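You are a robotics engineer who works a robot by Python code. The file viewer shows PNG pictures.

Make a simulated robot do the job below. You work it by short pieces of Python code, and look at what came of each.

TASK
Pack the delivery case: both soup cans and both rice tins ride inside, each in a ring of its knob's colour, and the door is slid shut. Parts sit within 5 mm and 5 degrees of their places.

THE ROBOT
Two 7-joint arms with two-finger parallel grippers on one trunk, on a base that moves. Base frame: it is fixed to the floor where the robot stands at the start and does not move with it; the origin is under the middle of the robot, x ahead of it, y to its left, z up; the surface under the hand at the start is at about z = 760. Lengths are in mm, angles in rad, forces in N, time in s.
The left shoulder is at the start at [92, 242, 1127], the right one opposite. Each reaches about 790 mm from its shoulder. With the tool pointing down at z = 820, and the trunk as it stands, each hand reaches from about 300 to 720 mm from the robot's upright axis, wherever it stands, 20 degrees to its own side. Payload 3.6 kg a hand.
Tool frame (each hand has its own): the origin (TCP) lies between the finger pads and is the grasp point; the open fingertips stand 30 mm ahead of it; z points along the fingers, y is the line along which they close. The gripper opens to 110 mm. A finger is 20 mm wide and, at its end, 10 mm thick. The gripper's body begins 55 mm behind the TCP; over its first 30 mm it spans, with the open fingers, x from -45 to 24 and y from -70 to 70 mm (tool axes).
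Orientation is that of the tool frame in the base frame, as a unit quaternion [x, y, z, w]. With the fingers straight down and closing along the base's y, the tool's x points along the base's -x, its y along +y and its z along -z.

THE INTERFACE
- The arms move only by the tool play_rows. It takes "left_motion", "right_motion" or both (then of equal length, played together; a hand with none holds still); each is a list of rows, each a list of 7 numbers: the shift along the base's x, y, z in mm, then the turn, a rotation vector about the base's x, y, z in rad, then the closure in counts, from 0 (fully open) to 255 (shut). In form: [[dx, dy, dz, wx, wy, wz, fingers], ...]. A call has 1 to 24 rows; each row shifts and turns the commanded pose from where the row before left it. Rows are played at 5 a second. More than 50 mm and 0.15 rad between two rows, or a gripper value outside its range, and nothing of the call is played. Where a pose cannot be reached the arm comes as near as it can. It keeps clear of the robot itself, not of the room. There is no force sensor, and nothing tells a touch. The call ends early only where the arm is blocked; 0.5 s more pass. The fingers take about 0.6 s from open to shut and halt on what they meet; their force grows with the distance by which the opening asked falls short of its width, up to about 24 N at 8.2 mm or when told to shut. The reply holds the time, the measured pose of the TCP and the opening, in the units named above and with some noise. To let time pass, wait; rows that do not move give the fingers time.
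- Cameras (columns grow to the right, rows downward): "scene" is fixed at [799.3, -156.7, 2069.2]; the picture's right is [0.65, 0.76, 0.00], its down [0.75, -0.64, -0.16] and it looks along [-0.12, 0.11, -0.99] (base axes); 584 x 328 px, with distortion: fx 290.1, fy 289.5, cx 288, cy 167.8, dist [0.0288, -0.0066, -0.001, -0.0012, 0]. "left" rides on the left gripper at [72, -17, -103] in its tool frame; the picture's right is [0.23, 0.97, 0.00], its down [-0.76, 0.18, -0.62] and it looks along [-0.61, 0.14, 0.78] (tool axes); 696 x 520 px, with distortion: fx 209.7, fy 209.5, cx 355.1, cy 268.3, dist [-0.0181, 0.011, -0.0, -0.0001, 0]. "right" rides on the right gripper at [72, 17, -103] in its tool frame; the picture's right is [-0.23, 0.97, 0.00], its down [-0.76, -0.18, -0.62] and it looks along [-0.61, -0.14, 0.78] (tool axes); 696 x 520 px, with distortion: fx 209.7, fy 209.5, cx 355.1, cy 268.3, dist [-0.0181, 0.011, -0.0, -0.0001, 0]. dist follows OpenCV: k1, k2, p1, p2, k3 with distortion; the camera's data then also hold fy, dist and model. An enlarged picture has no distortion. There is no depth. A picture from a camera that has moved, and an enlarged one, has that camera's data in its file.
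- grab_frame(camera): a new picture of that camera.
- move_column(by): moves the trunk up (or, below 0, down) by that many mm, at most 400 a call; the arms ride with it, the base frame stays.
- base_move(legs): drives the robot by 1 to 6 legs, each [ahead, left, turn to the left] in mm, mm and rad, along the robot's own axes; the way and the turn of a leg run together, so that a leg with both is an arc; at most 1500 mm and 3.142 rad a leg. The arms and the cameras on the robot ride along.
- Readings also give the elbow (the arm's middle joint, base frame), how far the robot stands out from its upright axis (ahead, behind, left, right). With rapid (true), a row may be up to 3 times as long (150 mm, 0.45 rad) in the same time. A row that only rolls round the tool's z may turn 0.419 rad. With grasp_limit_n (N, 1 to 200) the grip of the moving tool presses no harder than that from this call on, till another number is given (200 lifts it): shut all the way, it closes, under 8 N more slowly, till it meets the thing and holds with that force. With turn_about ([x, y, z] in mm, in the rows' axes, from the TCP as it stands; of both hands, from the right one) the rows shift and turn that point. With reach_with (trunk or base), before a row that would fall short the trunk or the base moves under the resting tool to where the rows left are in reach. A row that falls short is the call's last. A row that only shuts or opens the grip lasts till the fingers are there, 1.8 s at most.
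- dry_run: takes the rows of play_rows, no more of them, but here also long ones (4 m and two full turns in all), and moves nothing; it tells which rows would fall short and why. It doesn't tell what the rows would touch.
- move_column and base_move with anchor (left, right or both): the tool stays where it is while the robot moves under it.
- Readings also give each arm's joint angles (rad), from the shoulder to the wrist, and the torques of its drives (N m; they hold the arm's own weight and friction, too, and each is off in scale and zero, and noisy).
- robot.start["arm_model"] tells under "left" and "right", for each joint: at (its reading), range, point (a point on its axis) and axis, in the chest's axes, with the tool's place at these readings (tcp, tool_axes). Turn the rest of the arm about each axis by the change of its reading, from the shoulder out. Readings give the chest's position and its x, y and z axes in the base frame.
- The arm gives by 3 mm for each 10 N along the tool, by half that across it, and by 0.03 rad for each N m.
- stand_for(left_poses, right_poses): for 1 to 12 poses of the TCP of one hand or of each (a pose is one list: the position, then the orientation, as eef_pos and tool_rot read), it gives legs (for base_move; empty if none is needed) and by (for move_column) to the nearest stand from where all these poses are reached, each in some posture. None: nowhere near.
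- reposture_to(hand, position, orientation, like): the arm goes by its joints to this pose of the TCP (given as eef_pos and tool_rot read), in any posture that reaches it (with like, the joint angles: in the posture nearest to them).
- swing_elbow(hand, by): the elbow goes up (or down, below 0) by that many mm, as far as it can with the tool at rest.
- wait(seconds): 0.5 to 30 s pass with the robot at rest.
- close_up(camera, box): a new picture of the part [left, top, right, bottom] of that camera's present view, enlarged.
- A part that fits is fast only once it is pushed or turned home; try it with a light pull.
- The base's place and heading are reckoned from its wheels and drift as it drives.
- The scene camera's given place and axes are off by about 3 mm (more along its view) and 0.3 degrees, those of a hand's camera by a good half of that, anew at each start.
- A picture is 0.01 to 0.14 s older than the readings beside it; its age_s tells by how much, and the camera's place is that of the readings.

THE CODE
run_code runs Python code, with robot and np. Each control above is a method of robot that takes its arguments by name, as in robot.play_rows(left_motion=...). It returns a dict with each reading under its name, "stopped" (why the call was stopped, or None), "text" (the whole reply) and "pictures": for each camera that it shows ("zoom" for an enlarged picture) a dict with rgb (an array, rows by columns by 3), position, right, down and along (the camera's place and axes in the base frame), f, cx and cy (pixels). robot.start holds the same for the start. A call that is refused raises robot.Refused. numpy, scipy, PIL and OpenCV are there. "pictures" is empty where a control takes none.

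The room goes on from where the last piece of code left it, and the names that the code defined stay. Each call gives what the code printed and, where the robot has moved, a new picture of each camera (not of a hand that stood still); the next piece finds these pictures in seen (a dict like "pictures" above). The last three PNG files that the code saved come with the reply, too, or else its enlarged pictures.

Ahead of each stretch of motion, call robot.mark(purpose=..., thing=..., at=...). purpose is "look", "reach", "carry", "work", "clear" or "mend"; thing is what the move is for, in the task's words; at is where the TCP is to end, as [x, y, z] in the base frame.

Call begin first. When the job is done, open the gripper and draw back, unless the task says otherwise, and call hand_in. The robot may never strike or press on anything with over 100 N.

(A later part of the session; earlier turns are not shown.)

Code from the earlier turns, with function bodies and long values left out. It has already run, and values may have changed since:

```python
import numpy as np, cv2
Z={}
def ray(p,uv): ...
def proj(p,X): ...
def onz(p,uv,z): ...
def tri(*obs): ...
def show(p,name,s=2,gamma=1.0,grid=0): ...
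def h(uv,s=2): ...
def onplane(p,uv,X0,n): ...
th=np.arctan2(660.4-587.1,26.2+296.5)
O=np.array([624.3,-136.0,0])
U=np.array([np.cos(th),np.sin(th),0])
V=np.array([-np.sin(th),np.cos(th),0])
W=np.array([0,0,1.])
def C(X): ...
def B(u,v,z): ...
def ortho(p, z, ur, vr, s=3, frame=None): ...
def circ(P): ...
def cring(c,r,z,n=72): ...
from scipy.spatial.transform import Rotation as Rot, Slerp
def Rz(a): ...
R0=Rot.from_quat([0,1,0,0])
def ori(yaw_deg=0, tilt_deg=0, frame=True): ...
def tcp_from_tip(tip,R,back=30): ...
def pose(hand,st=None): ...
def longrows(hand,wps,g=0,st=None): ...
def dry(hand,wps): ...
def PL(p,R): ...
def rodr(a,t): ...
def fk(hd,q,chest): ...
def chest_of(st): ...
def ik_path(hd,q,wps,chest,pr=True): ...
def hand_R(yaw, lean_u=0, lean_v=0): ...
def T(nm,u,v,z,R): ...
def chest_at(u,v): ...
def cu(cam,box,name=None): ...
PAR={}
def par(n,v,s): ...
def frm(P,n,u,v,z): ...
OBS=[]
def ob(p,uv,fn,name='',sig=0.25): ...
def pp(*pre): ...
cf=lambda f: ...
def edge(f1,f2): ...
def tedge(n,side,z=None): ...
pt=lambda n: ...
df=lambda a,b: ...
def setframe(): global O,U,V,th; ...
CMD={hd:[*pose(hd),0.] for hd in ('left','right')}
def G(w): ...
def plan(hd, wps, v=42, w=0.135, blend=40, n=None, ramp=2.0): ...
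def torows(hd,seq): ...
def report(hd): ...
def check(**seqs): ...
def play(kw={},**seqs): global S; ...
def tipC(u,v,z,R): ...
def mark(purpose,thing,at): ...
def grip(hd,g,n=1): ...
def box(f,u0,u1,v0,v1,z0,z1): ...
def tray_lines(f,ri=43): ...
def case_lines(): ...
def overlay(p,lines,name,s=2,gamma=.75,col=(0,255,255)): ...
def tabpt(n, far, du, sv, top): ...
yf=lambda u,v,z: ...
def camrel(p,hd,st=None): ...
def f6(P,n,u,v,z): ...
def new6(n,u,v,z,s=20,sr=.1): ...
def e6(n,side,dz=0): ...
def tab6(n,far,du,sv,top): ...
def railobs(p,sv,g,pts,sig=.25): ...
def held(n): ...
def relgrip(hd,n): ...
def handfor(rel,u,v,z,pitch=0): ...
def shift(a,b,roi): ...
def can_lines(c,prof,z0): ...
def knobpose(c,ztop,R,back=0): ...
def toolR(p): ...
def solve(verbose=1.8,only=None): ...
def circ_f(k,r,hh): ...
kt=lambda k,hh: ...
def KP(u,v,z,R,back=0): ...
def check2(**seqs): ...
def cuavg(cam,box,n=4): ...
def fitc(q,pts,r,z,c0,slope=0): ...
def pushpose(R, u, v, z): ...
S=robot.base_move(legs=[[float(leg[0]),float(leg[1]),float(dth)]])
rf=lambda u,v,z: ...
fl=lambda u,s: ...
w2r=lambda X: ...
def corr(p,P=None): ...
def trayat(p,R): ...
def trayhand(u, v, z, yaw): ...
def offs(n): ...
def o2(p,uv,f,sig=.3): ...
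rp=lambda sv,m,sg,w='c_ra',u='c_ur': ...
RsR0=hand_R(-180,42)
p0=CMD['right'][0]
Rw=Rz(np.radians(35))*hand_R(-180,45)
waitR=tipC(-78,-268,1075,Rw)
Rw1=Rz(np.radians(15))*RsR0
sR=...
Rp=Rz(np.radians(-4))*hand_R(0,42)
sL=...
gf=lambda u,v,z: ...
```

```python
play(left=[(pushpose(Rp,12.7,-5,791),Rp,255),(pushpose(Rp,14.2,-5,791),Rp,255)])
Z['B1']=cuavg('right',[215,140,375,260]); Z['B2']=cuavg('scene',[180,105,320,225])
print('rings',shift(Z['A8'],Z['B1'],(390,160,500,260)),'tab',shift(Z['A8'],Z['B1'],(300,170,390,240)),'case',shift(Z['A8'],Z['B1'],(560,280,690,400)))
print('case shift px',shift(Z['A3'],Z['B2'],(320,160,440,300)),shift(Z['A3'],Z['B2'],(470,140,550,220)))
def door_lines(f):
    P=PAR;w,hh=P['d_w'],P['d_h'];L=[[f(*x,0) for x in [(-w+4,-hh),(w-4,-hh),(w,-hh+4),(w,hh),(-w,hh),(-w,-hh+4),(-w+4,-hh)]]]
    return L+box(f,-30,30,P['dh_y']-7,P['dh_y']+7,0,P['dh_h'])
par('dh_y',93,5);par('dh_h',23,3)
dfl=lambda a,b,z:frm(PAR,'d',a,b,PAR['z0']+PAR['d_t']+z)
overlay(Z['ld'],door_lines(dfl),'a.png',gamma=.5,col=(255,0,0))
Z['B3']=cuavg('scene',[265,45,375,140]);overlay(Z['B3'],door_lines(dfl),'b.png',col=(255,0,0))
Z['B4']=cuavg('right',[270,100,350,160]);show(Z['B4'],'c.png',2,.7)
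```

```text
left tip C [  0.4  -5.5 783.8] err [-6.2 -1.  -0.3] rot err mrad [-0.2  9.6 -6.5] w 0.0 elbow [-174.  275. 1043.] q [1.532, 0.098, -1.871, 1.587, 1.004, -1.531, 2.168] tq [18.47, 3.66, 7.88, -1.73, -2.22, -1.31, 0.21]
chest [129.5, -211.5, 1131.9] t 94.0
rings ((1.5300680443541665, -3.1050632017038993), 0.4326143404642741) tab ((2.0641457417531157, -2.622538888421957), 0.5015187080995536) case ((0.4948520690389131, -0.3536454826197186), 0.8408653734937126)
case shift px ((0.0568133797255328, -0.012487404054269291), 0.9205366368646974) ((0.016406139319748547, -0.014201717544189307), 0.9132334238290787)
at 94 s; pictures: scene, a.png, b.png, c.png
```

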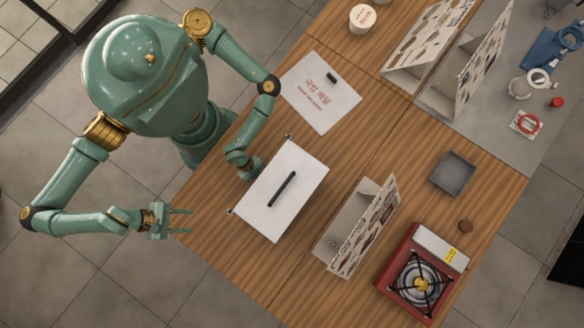

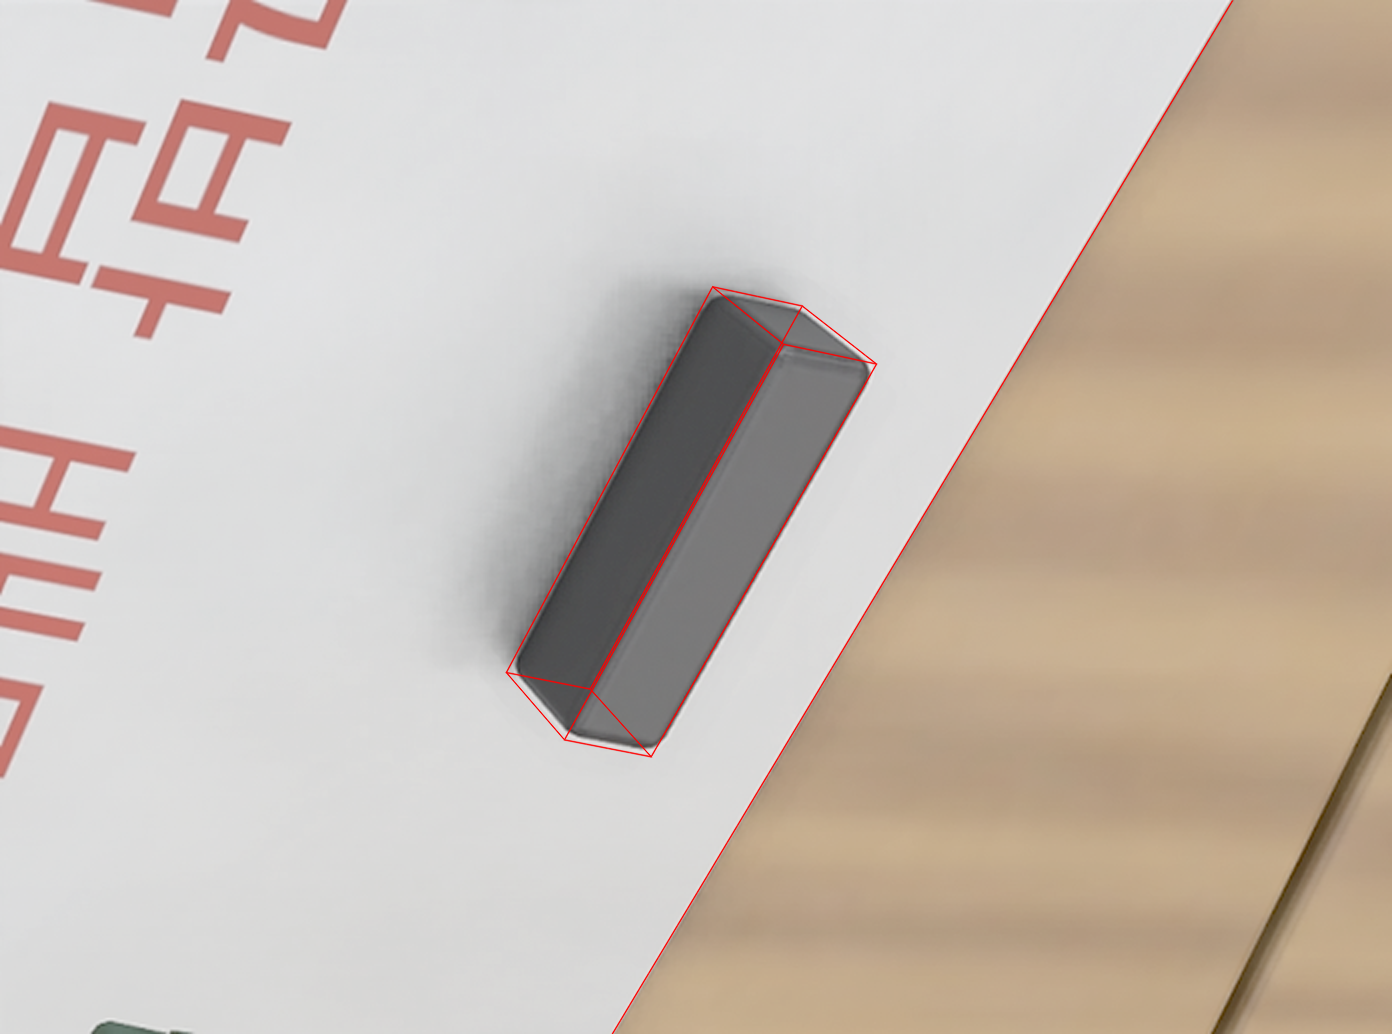

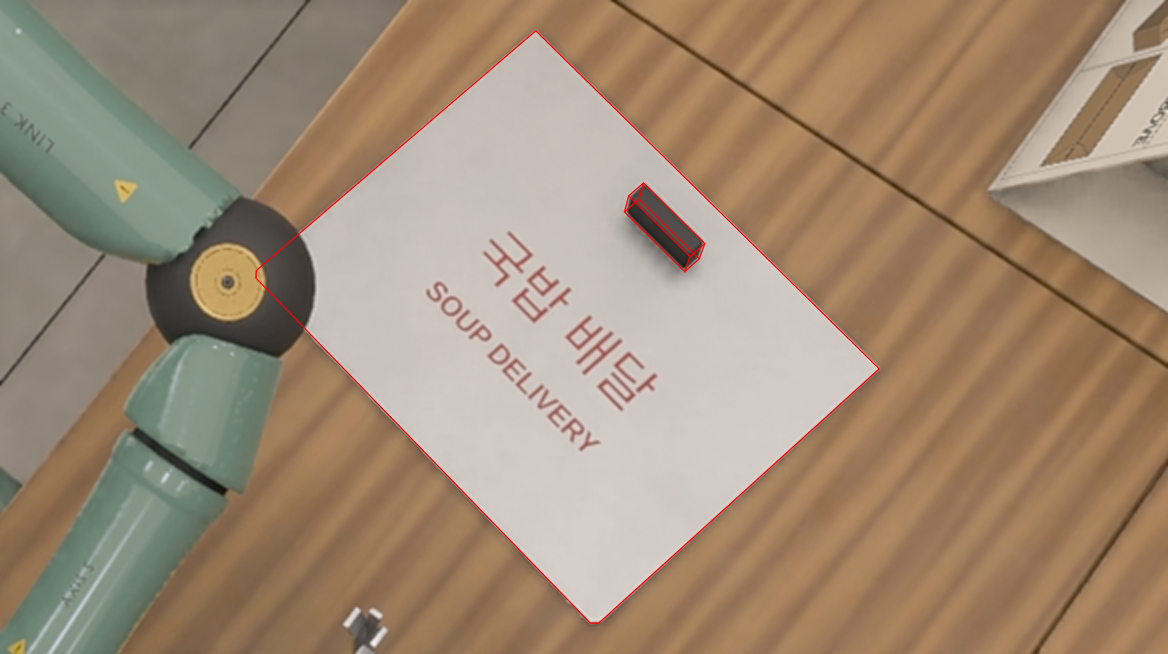

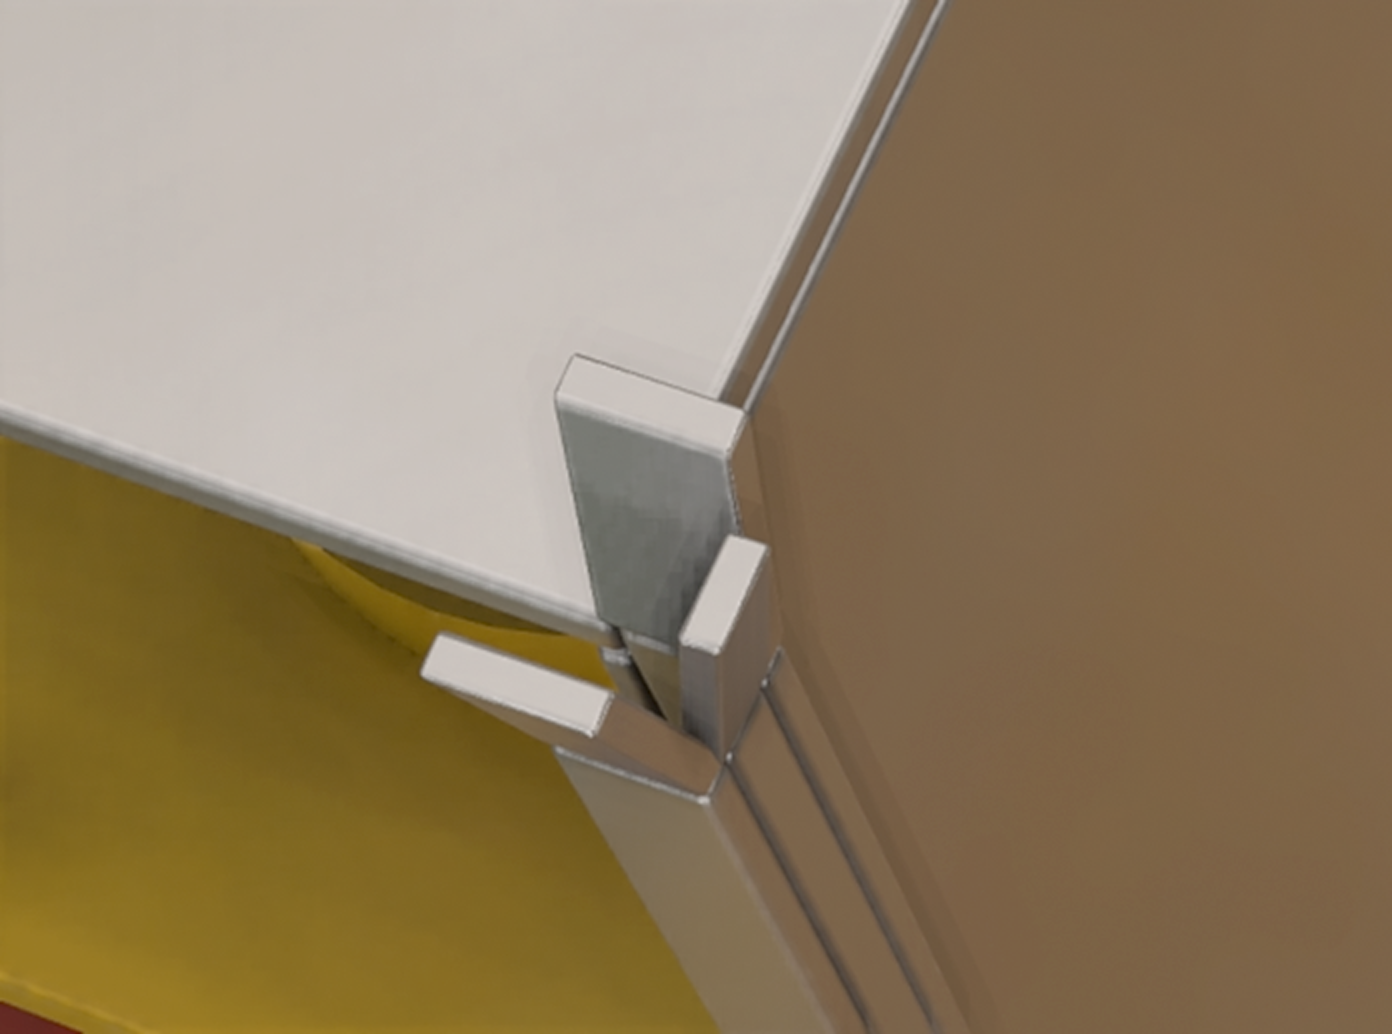

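```python
Rd0=Rz(PAR['d_a']); hd0=dfl(0,PAR['dh_y'],3.0); RD=Rd0*R0; gD=tcp_from_tip(hd0,RD); print(C(hd0))
relD=(Rd0.inv().apply(gD-dfl(0,0,0)),Rd0.inv()*RD)
def doorR(yaw,pitch): return Rz(th+np.radians(yaw))*Rot.from_rotvec([np.radians(pitch),0,0])   # yaw -90, pitch 90 = upright in the case
def doorhand(u,v,z,yaw,pitch):
    Rm=doorR(yaw,pitch); R=Rm*relD[1]; return (tcp_from_tip(B(u,v,z),R),R)
yd=np.degrees(PAR['d_a']-th); h0=C(hd0)
dwps=[doorhand(h0[0],h0[1]-3,h0[2]+55,yd,6),doorhand(-35,520,1010,-32,36),doorhand(-20,380,1215,-62,68),doorhand(-20,180,1305,-84,87),doorhand(-7,0,1305,-90,90)]
save=list(CMD['left']); CMD['left']=[gD,RD,255]; dseq=plan('left',dwps,v=36,w=.1,blend=60,ramp=3); CMD['left']=save
qq=ik_path('left',S['left_joint angles'],[('a',tipC(-100,200,860,hand_R(-8,20)),hand_R(-8,20)),('g',gD,RD)],chest_of(S))[-1]
pts=np.array([(a,b,0) for a in np.linspace(-171,171,19) for b in np.linspace(-135,135,15)])
def segd(X,a,b):
    t=np.clip((X-a)@(b-a)/((b-a)@(b-a)),0,1); return np.linalg.norm(X-a-t[:,None]*(b-a),axis=1).min()
def doorclear(seq,qq):
    for i,(p,R,g) in enumerate(seq):
        qq=ik_path('left',qq,[('',p,R)],chest_of(S),pr=False)[-1]; t,_,jp,_=fk('left',qq,chest_of(S))
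        Rm=R*relD[1].inv(); Xw=p-Rm.apply(relD[0])+Rm.apply(pts); X=(Xw-O)@np.array([U,V,W]).T
        dc=np.linalg.norm(np.maximum(np.maximum([-17,-184,0]-X,X-[188,184,1050]),0),axis=1).min()
        if i%2==0 or i==len(seq)-1: print(i,'ikerr %.0f'%np.linalg.norm(t-p),'table %.0f'%(X[:,2].min()-765),'case %.0f'%dc,'axis %.0f'%np.hypot(X[:,0]+565,X[:,1]-40).min(),'upper %.0f'%segd(Xw,jp[1],jp[3]),'fore %.0f'%segd(Xw,jp[3],jp[5]),'vmax %.0f umax %.0f'%(X[:,1].max(),X[:,0].max()),'q',' '.join(f'{x:.2f}' for x in qq))
doorclear(dseq,qq)
Rm1=hand_R(-8,22)
sL=plan('left',[(tipC(-70,8,805,Rp),Rp,255),(tipC(-85,250,850,Rm1),Rm1,G(20)),(gD+[0,0,85]-25*V,RD,G(48)),(gD+[0,0,42],RD,G(48))],v=42,blend=35)
dry('left',[(w[0],w[1]) for w in sL[3::4]]+[(gD,RD)]+[(w[0],w[1]) for w in dseq[2::3]]+[dwps[-1],doorhand(-7,0,1150,-90,90),doorhand(-7,0,993,-90,90)])
```

```text
[-53.1 579.4 767.2]
a          err   0.0 0.00 q  1.73  0.80 -1.75  2.23  1.57 -1.67  1.87 elbow [-240.  478. 1113.] sw 317
g          err   0.0 0.00 q  1.46  1.13 -1.58  1.11  2.01 -1.48  0.22 elbow [-325.  544. 1079.] sw 541
0 ikerr 0 table 3 case 139 axis 460 upper 325 fore 223 vmax 652 umax 123 q 1.47 1.14 -1.58 1.13 2.00 -1.49 0.24
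2 ikerr 0 table 27 case 136 axis 459 upper 309 fore 223 vmax 650 umax 123 q 1.56 1.20 -1.57 1.31 1.92 -1.61 0.41
4 ikerr 0 table 47 case 116 axis 462 upper 286 fore 223 vmax 650 umax 127 q 1.66 1.25 -1.55 1.54 1.83 -1.76 0.57
6 ikerr 0 table 69 case 101 axis 475 upper 259 fore 223 vmax 648 umax 130 q 1.76 1.26 -1.53 1.71 1.78 -1.93 0.67
8 ikerr 0 table 96 case 90 axis 496 upper 232 fore 209 vmax 642 umax 129 q 1.85 1.25 -1.52 1.85 1.77 -2.10 0.73
10 ikerr 0 table 123 case 73 axis 517 upper 215 fore 196 vmax 627 umax 124 q 1.95 1.23 -1.51 1.98 1.76 -2.21 0.77
12 ikerr 0 table 150 case 50 axis 532 upper 206 fore 190 vmax 604 umax 114 q 2.03 1.19 -1.50 2.09 1.75 -2.27 0.77
14 ikerr 0 table 184 case 29 axis 545 upper 202 fore 188 vmax 578 umax 99 q 2.12 1.14 -1.48 2.16 1.72 -2.29 0.73
16 ikerr 0 table 222 case 6 axis 554 upper 203 fore 190 vmax 545 umax 81 q 2.19 1.07 -1.45 2.20 1.67 -2.28 0.66
18 ikerr 0 table 252 case 0 axis 550 upper 209 fore 194 vmax 494 umax 60 q 2.24 0.97 -1.44 2.23 1.61 -2.25 0.65
20 ikerr 0 table 276 case 0 axis 545 upper 216 fore 199 vmax 431 umax 35 q 2.28 0.83 -1.43 2.24 1.54 -2.22 0.66
22 ikerr 0 table 301 case 18 axis 546 upper 225 fore 205 vmax 365 umax 12 q 2.29 0.68 -1.42 2.20 1.44 -2.18 0.66
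24 ikerr 0 table 312 case 27 axis 549 upper 227 fore 206 vmax 295 umax 1 q 2.31 0.49 -1.45 2.11 1.38 -2.17 0.70
26 ikerr 0 table 312 case 27 axis 554 upper 230 fore 207 vmax 224 umax -2 q 2.31 0.29 -1.48 1.97 1.34 -2.17 0.75
28 ikerr 0 table 312 case 27 axis 560 upper 236 fore 212 vmax 177 umax -4 q 2.31 0.15 -1.50 1.85 1.29 -2.13 0.74
29 ikerr 0 table 312 case 27 axis 561 upper 237 fore 213 vmax 171 umax -4 q 2.32 0.14 -1.50 1.84 1.29 -2.12 0.74
every row is in reach
at 94 s; pictures: scene
```

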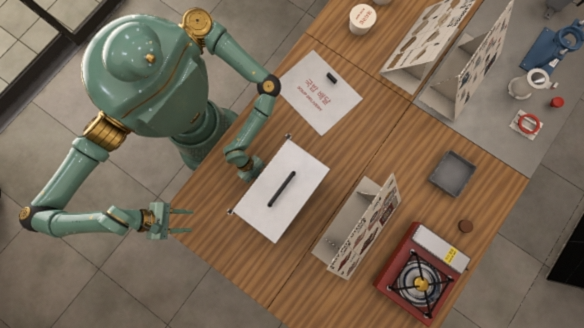

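```python
if check(left=sL):
    mark('reach','door',gD); play(left=sL)
    Z['C1']=cuavg('left',[240,120,480,300]); overlay(Z['C1'],door_lines(dfl),'a.png',col=(255,0,0))
    Z['C2']=cuavg('left',[0,0,696,520],2); overlay(Z['C2'],door_lines(dfl)+case_lines()[:13],'b.png',col=(255,0,0))
    Z['C3']=cuavg('right',[150,80,390,260]); show(Z['C3'],'c.png',2,.6)
```

```text
left 19 rows: every row is in reach
left tip C [-52.7 581.4 809.9] err [0.4 1.9 0.7] rot err mrad [ 2.   2.  -7.3] w 47.4 elbow [-329.  551. 1110.] q [1.709, 1.178, -1.805, 1.194, 2.101, -1.532, 0.264] tq [11.63, 2.65, 6.03, 0.16, -0.18, 0.12, 0.27]
chest [130.1, -210.6, 1128.4] t 98.4
at 98 s; pictures: scene, left, a.png, b.png, c.png
```

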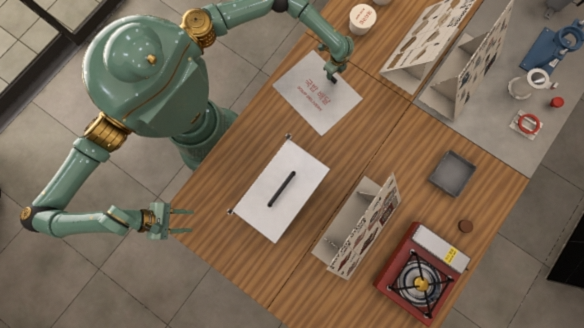

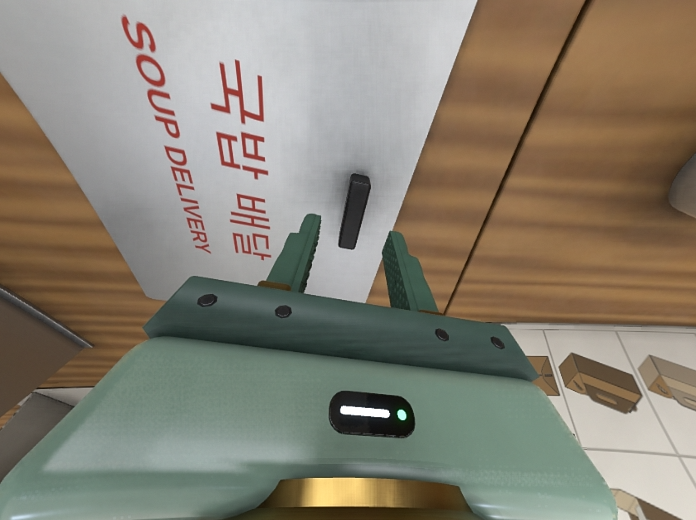

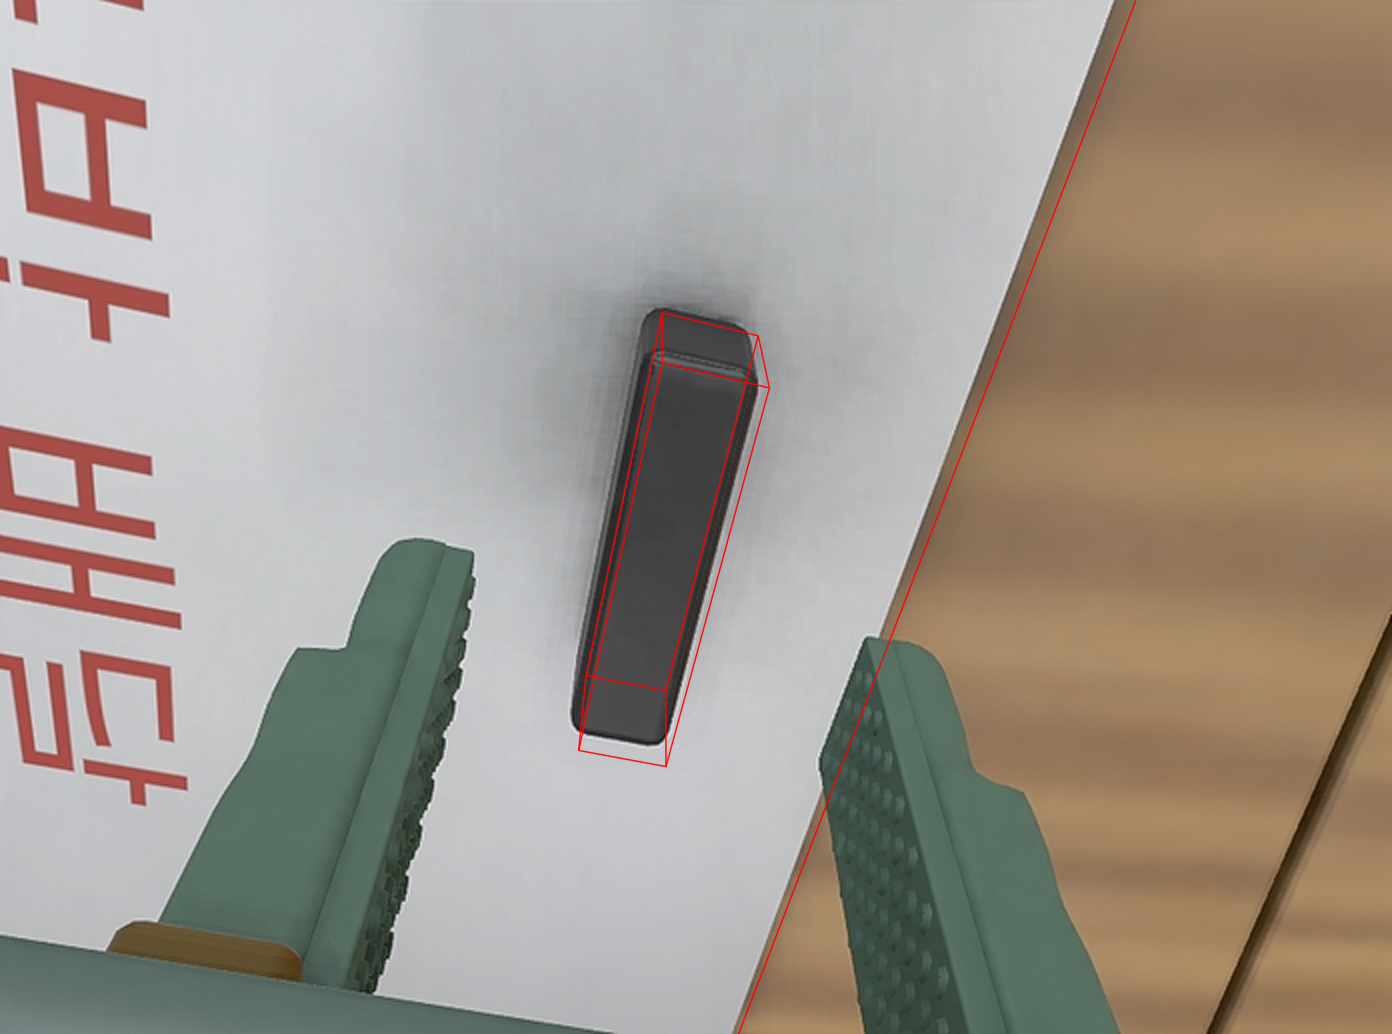

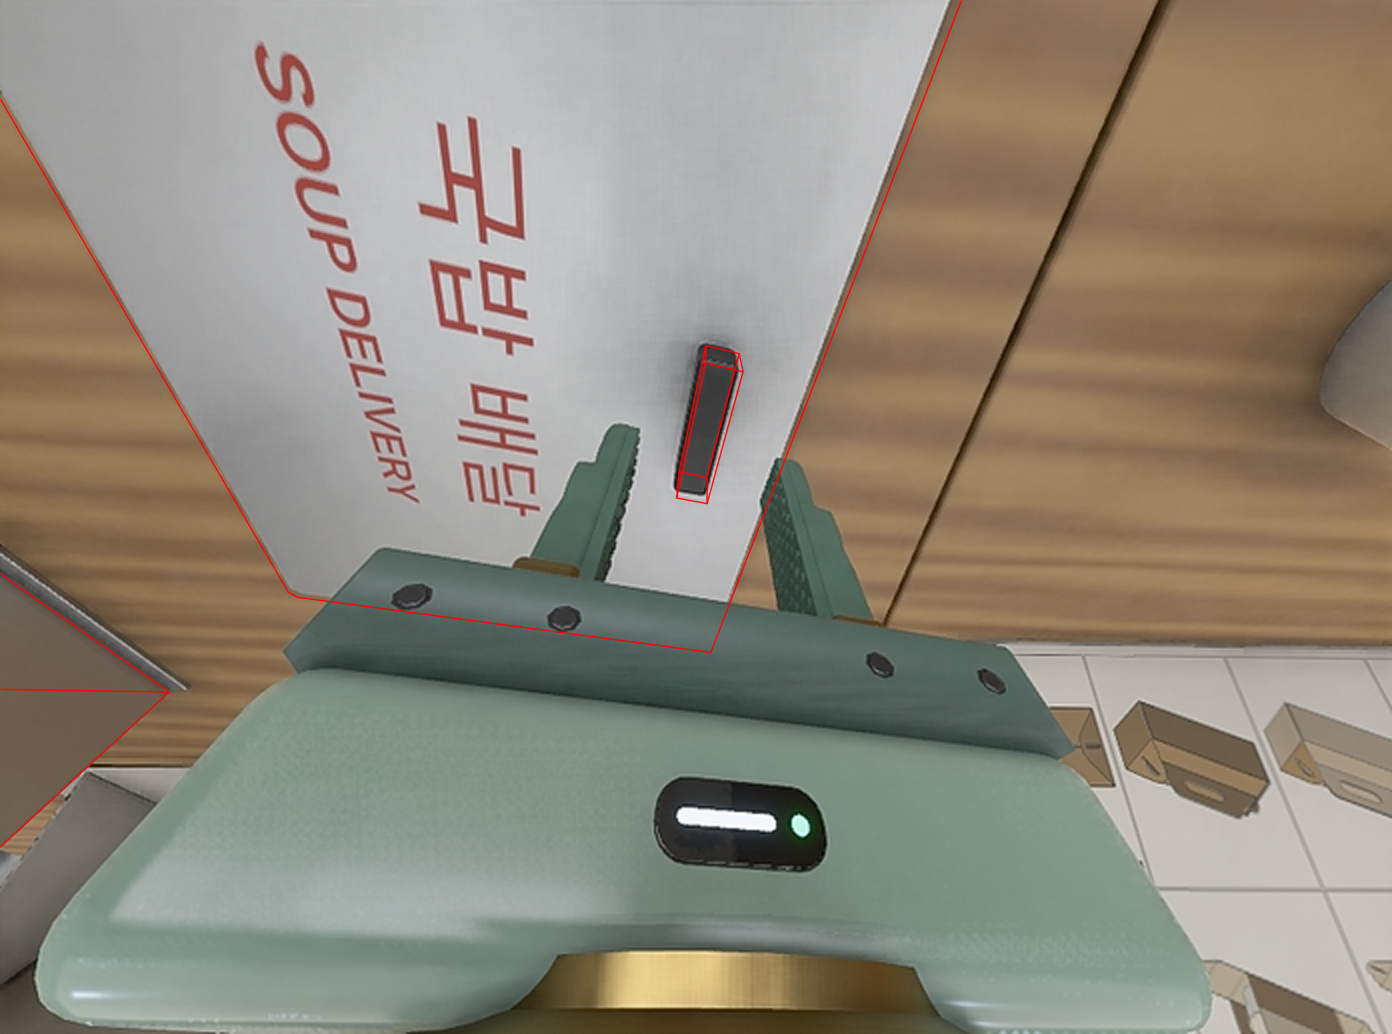

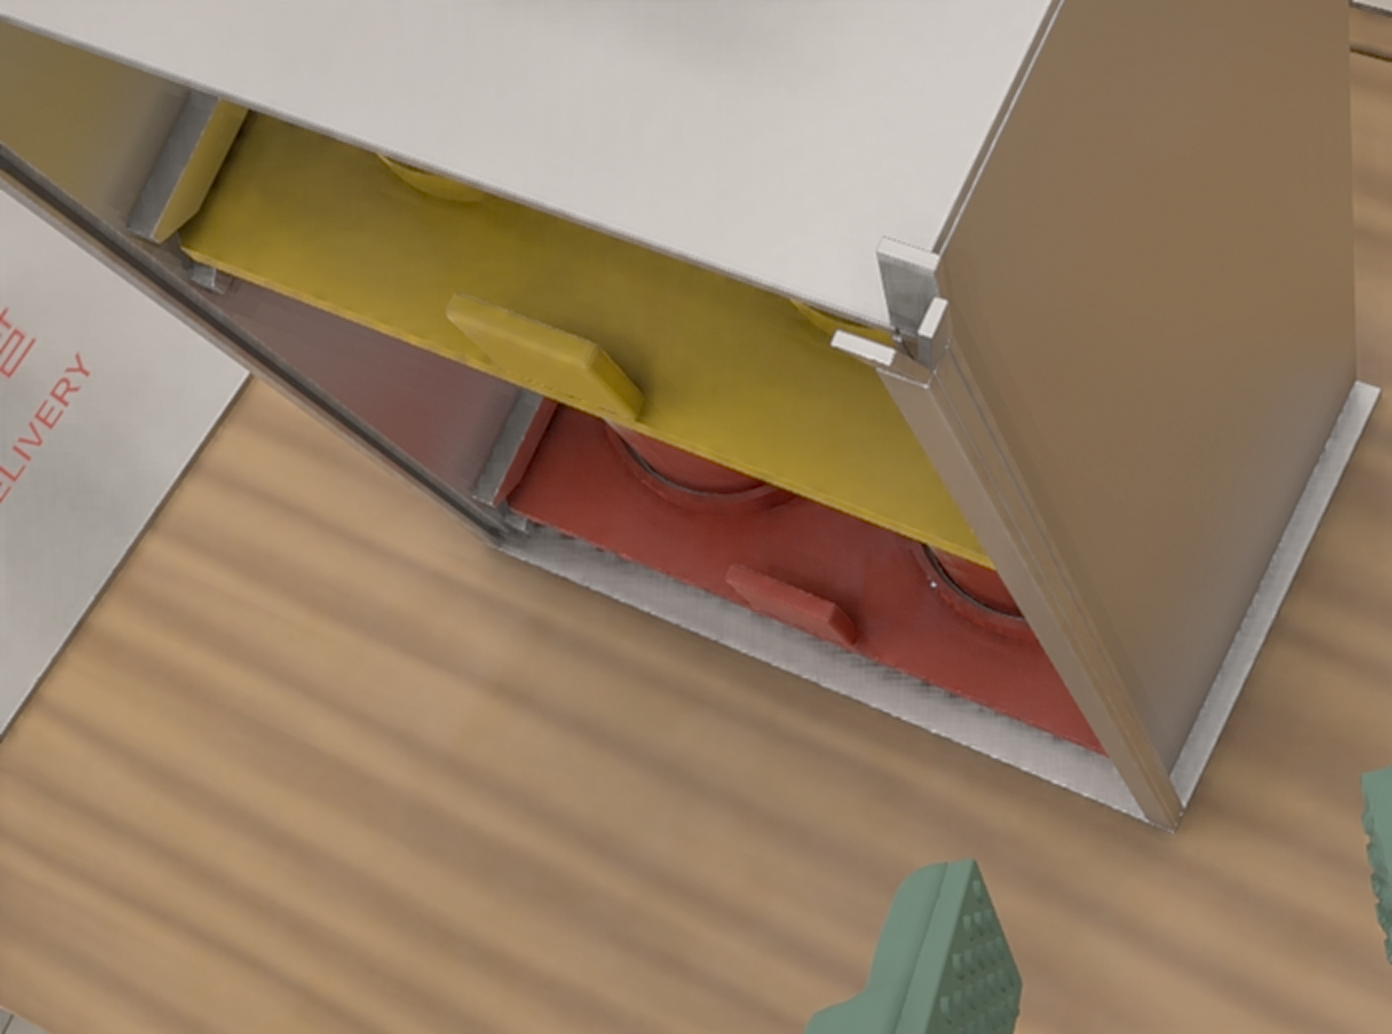

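```python
e1=(Rot.from_matrix(toolR(Z['C1']))*CMD['left'][1].inv()).as_rotvec(); e2=(Rot.from_matrix(fk('left',S['left_joint angles'],chest_of(S))[1])*CMD['left'][1].inv()).as_rotvec(); print(e1*1000,e2*1000)
CMD['left'][1]=Rot.from_rotvec([0,0,(e1[2]+e2[2])/2])*CMD['left'][1]
OBS[:]=[]; new6('h3',0,0,0)
dE=lambda a,b:(lambda P: np.array([frm(P,'dd',x[0]*P['d_w'],x[1]*P['d_h'],P['dd_z']) for x in (a,b)]))
for n,v,s in [('dd_x',PAR['d_x'],5),('dd_y',PAR['d_y'],5),('dd_a',PAR['d_a'],.01),('dd_z',PAR['z0']+PAR['d_t'],1.5)]: par(n,v,s)
for p,uv,a,b in [(Z['C1'],(1113,2),(-1,1),(1,1)),(Z['C1'],(734,1032),(-1,1),(1,1)),(Z['C2'],(949,2),(-1,1),(1,1)),(Z['C2'],(2,93),(-1,-1),(1,-1)),(Z['C2'],(284,585),(-1,-1),(1,-1)),(Z['C2'],(310,595),(1,-1),(1,1))]: ob(p,h(uv),dE(a,b),'dd',.4)
for uv,a,b,z in [((644,304),-30,-7,0),((750,326),-30,7,0),((570,731),30,-7,22.5),((663,749),30,7,22.5)]: ob(Z['C1'],h(uv),lambda P,a=a,b=b,z=z:frm(P,'dd',a,P['dh_y']+b,P['dd_z']+z),'dd',.6)
solve(only=('dd',));pp('dd','d_')
dfl=lambda a,b,z:frm(PAR,'dd',a,b,PAR['dd_z']+z)
Rd0=Rz(PAR['dd_a']); hd0=dfl(0,PAR['dh_y'],3.0); RD=Rd0*R0; gD=tcp_from_tip(hd0,RD); print(C(hd0))
overlay(Z['C1'],door_lines(dfl),'a.png',col=(255,0,0))
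seq=plan('left',[(gD,RD,G(38))],v=16,ramp=1.5)
play(left=seq+[(gD,RD,255)]*3)
Z['C4']=cuavg('left',[0,0,696,520],2); overlay(Z['C4'],door_lines(dfl),'b.png',col=(255,0,0))
```

```text
[ 4.2 -0.7 -7.6] [ 4.7  2.1 -6.1]
rms 1.22
  res dd left [ 733.5 1031.5] [-1.9  0. ]
  res dd left [283.5 584.5] [3.7 0. ]
  res dd left [643.5 303.5] [ 2.1 -0.8]
d_x=445.5±0.7, d_y=325.8±0.9, d_a=0.0333±0.0023, d_w=170.8±0.5, d_h=134.6±0.5, d_t=2.1±0.9, dd_x=445.4±0.3, dd_y=324.2±0.2, dd_a=0.0367±0.0020, dd_z=761.6±0.2
[-53.9 578.  764.6]
left tip C [-55.  579.  765.8] err [-1.   1.   1.2] rot err mrad [-0.1  6.  -0.7] w 15.8 elbow [-322.  545. 1091.] q [1.597, 1.136, -1.799, 1.134, 2.07, -1.408, 0.208] tq [11.23, 3.62, 5.34, 0.29, -0.09, 0.19, 0.25]
chest [130.0, -210.8, 1128.4] t 100.7
at 101 s; pictures: scene, left, a.png, b.png
```

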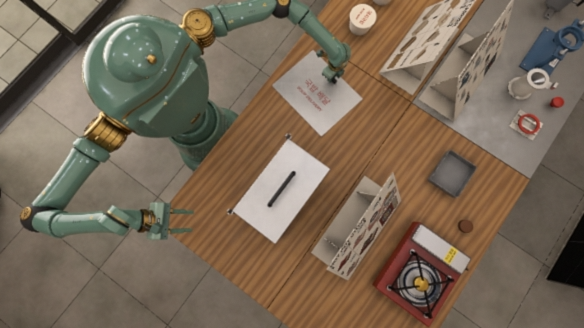

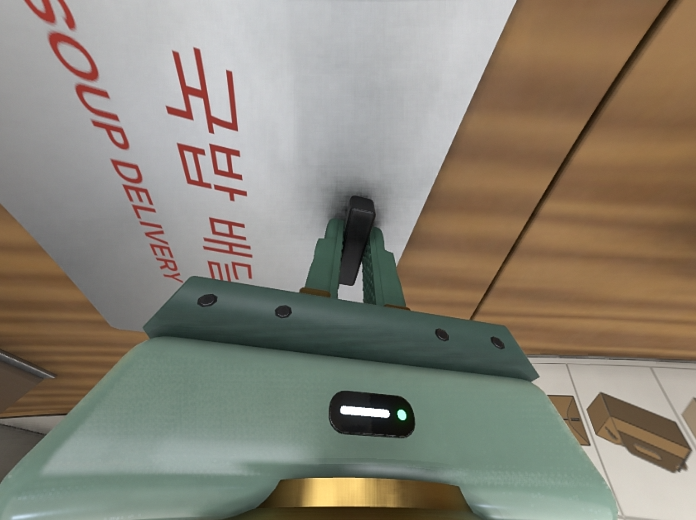

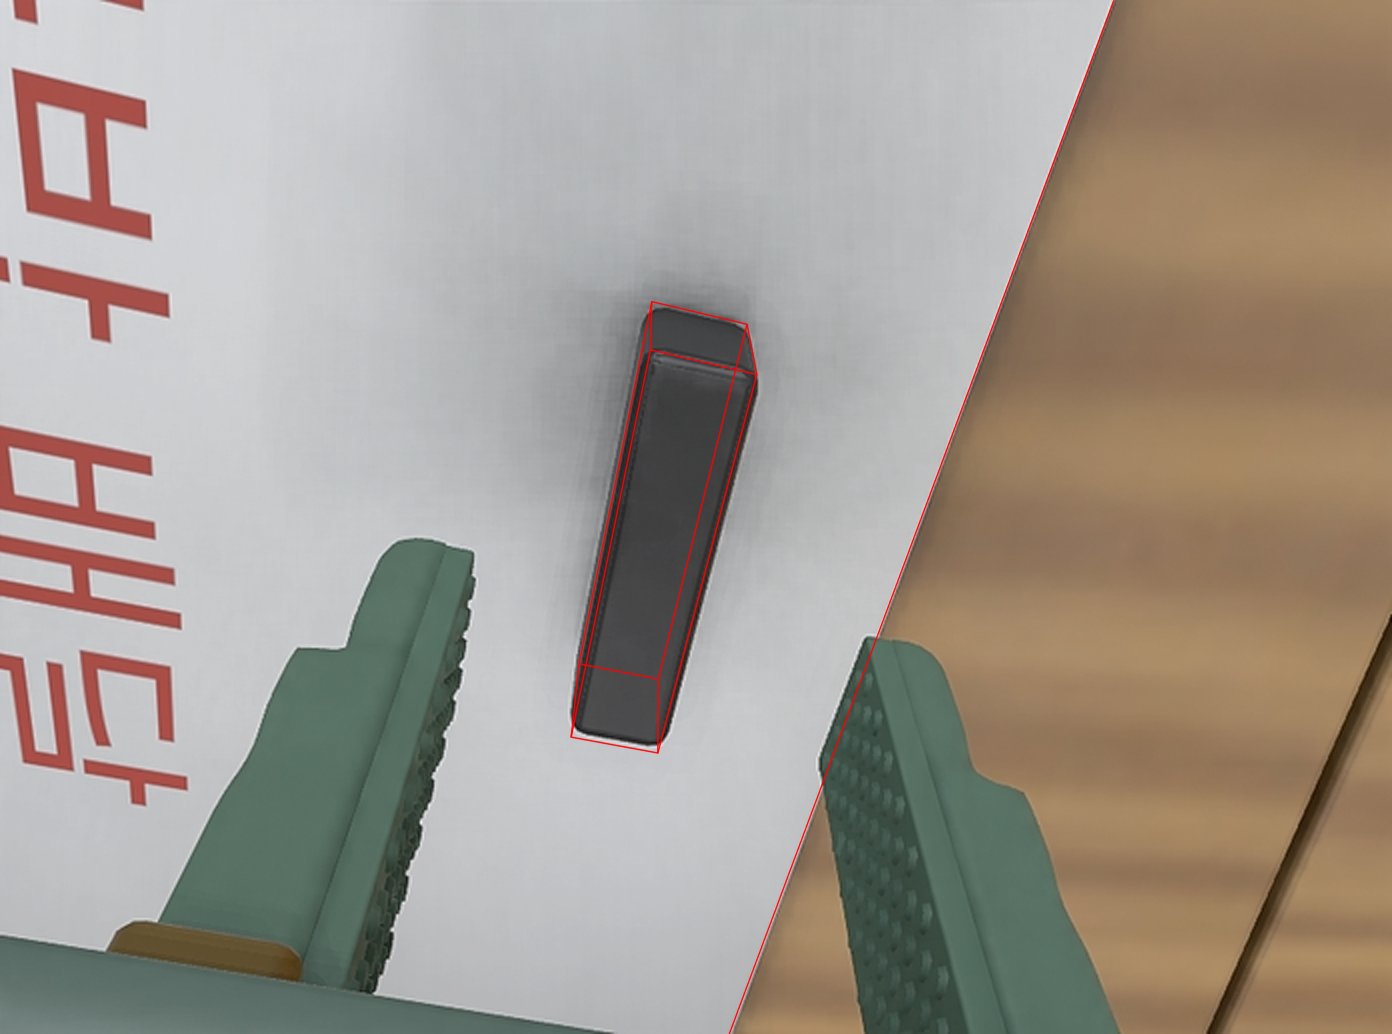

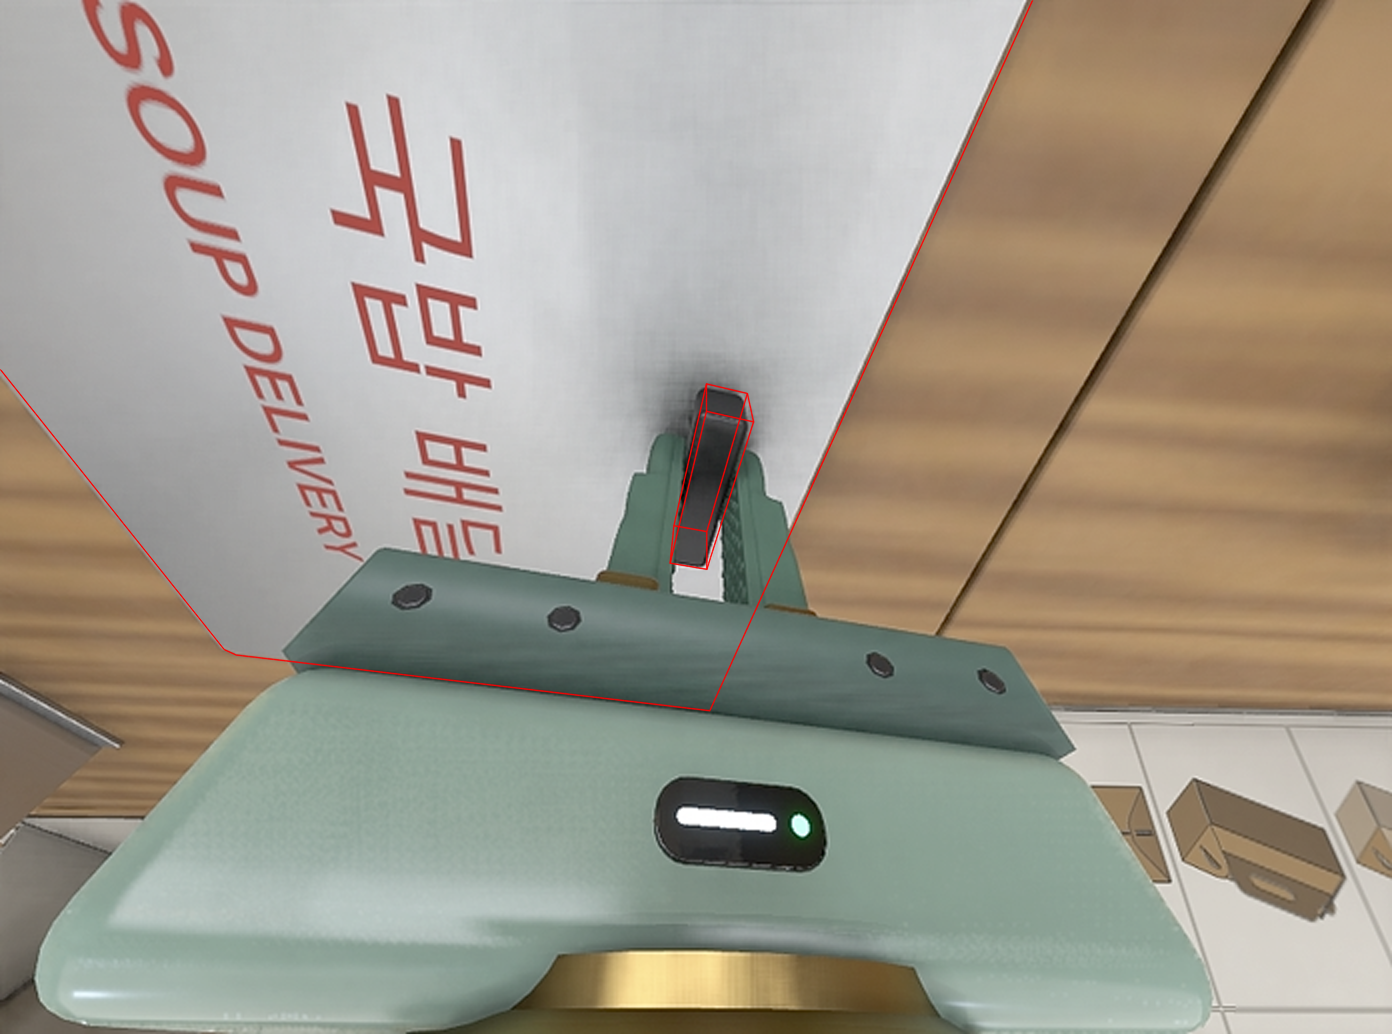

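```python
relD=(Rd0.inv().apply(gD-dfl(0,0,0)),Rd0.inv()*RD); yd=np.degrees(PAR['dd_a']-th); h0=C(hd0)
first=plan('left',[doorhand(h0[0],h0[1]-2,h0[2]+45,yd,5)],v=18,ramp=1.5)
dwps=[doorhand(-45,560,1010,-30,38),doorhand(-35,490,1235,-58,68),doorhand(-20,300,1318,-80,85),doorhand(-10,90,1315,-90,90),doorhand(-8,0,1298,-90,90)]
mark('carry','door',dwps[-1][0]); play(left=first)
Z['C5']=cuavg('left',[0,0,696,520],2); sh=shift(Z['C4'],Z['C5'],(40,20,260,260)); print(sh)
dseq=plan('left',dwps,v=38,w=.1,blend=60,ramp=3); doorclear(dseq,np.array(S['left_joint angles'])); check(left=dseq)
```

```text
left tip C [-54.7 576.6 809.1] err [-0.8  0.6 -0.5] rot err mrad [-1.3  2.3  1.5] w 15.8 elbow [-336.  555. 1114.] q [1.723, 1.192, -1.834, 1.297, 1.983, -1.499, 0.377] tq [12.23, 2.49, 7.09, 0.07, 0.09, 0.12, 0.19]
chest [129.6, -209.4, 1131.5] t 102.7
((1.5048761972309137, -0.35644318584908774), 0.939781440169723)
0 ikerr 0 table 23 case 137 axis 458 upper 325 fore 223 vmax 650 umax 122 q 1.72 1.20 -1.81 1.32 1.96 -1.52 0.40
2 ikerr 0 table 34 case 130 axis 465 upper 309 fore 223 vmax 657 umax 124 q 1.78 1.25 -1.77 1.47 1.86 -1.62 0.50
4 ikerr 0 table 55 case 127 axis 483 upper 282 fore 223 vmax 666 umax 124 q 1.87 1.29 -1.73 1.66 1.77 -1.80 0.60
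6 ikerr 0 table 82 case 131 axis 511 upper 254 fore 223 vmax 673 umax 123 q 1.96 1.31 -1.69 1.80 1.72 -1.97 0.65
8 ikerr 0 table 114 case 131 axis 544 upper 234 fore 211 vmax 674 umax 118 q 2.03 1.32 -1.64 1.92 1.68 -2.09 0.65
10 ikerr 0 table 151 case 125 axis 571 upper 225 fore 206 vmax 669 umax 108 q 2.10 1.33 -1.57 2.03 1.65 -2.14 0.58
12 ikerr 0 table 194 case 120 axis 591 upper 223 fore 207 vmax 660 umax 93 q 2.17 1.33 -1.50 2.09 1.60 -2.13 0.45
14 ikerr 0 table 241 case 110 axis 600 upper 227 fore 214 vmax 643 umax 76 q 2.22 1.30 -1.42 2.13 1.55 -2.08 0.31
16 ikerr 0 table 274 case 65 axis 589 upper 235 fore 220 vmax 594 umax 57 q 2.25 1.22 -1.37 2.18 1.51 -2.03 0.28
18 ikerr 0 table 300 case 19 axis 573 upper 246 fore 223 vmax 527 umax 35 q 2.26 1.10 -1.33 2.22 1.45 -1.99 0.31
20 ikerr 0 table 321 case 37 axis 562 upper 251 fore 223 vmax 455 umax 17 q 2.27 0.94 -1.32 2.22 1.38 -1.99 0.36
22 ikerr 0 table 323 case 39 axis 555 upper 243 fore 220 vmax 379 umax 6 q 2.27 0.74 -1.36 2.19 1.35 -2.05 0.50
24 ikerr 0 table 322 case 37 axis 555 upper 240 fore 215 vmax 302 umax -2 q 2.28 0.53 -1.40 2.11 1.31 -2.10 0.60
26 ikerr 0 table 315 case 30 axis 559 upper 235 fore 211 vmax 226 umax -6 q 2.28 0.31 -1.45 1.98 1.29 -2.13 0.69
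28 ikerr 0 table 306 case 21 axis 560 upper 232 fore 209 vmax 177 umax -5 q 2.29 0.15 -1.48 1.86 1.28 -2.16 0.75
29 ikerr 0 table 305 case 20 axis 560 upper 232 fore 209 vmax 171 umax -5 q 2.29 0.13 -1.49 1.85 1.28 -2.16 0.75
left 30 rows: every row is in reach
at 103 s; pictures: scene, left, 585_zoom.png, 586_zoom.png
```

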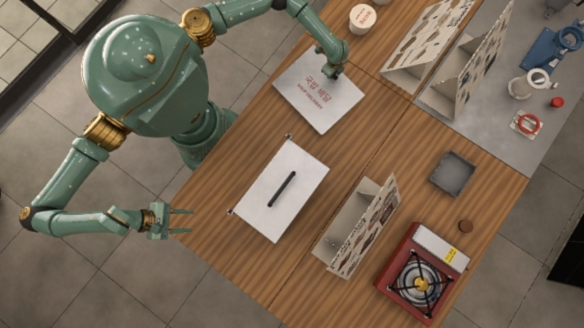

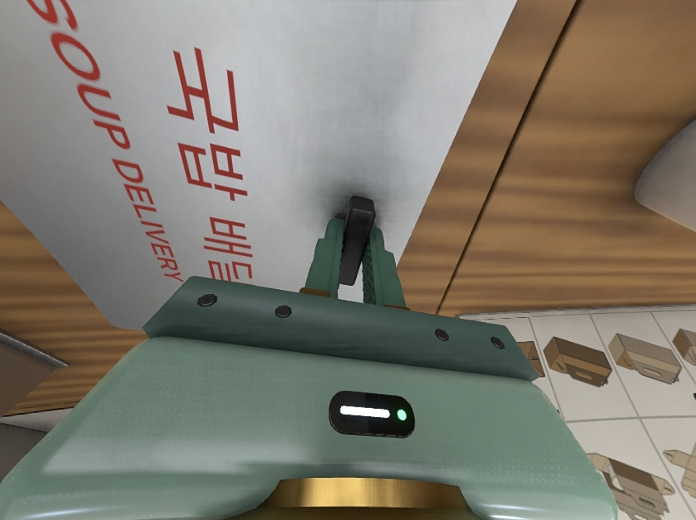

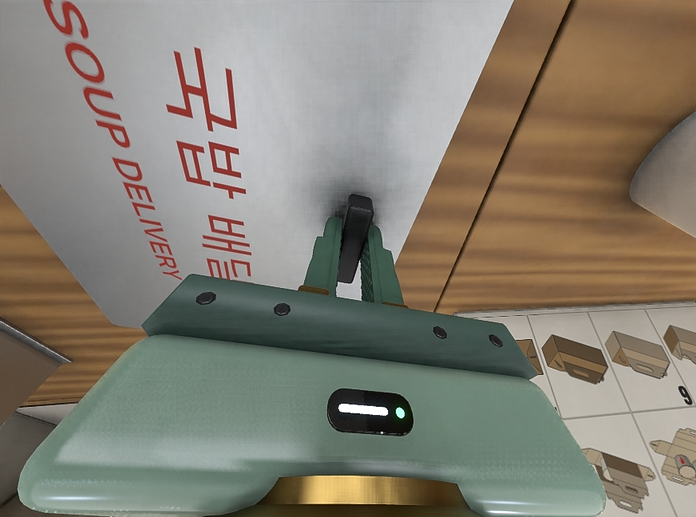

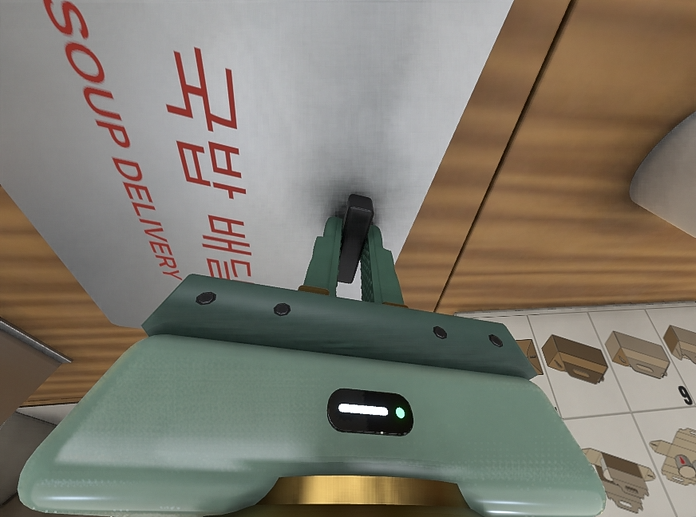

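```python
dwps=[doorhand(-45,558,1015,-30,38),doorhand(-35,500,1265,-58,68),doorhand(-20,300,1322,-80,85),doorhand(-10,90,1315,-90,90),doorhand(-8,0,1295,-90,90)]
dseq=plan('left',dwps,v=38,w=.1,blend=60,ramp=3); m=[]
for p,R,g in dseq:
    Rm=R*relD[1].inv(); X=(p-Rm.apply(relD[0])+Rm.apply(pts)-O)@np.array([U,V,W]).T
    m.append(np.linalg.norm(np.maximum(np.maximum([-17,-184,0]-X,X-[188,184,1050]),0),axis=1).min())
print(np.round(m))
if min(m)>15 and check(left=dseq):
    play(left=dseq)
    def dcmd():
        p,R,_=CMD['left']; Rm=R*relD[1].inv(); c=p-Rm.apply(relD[0]); return lambda a,b,z:c+Rm.apply([a,b,z])
    Z['D1']=cuavg('right',[20,0,420,300]); overlay(Z['D1'],door_lines(dcmd())[:1]+case_lines()[:15],'a.png',col=(255,0,0))
    Z['D2']=cuavg('scene',[195,105,335,225]); overlay(Z['D2'],door_lines(dcmd())[:1],'b.png',col=(255,0,0))
    Z['D3']=cuavg('left',[0,0,696,520],2); overlay(Z['D3'],door_lines(dcmd())[:1]+case_lines()[:15],'c.png',col=(255,0,0))
```

```text
[137. 134. 130. 127. 126. 127. 129. 131. 131. 129. 128. 126. 126. 126. 119. 101.  73.  43.  32.  38.  42.  43.  41.  40.  38.  35.  29.  22.  18.  17.]
left 30 rows: every row is in reach
left tip C [  -7.8    1.  1296. ] err [0.2 0.9 0.9] rot err mrad [ 0.2 -2.   2.2] w 15.8 elbow [-217.  293. 1300.] q [2.356, 0.141, -1.56, 1.864, 1.309, -2.107, 0.798] tq [12.94, 5.11, 6.92, -2.99, -1.63, -1.04, 0.22]
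chest [129.6, -211.5, 1131.9] t 110.5
at 110 s; pictures: scene, left, a.png, b.png, c.png
```

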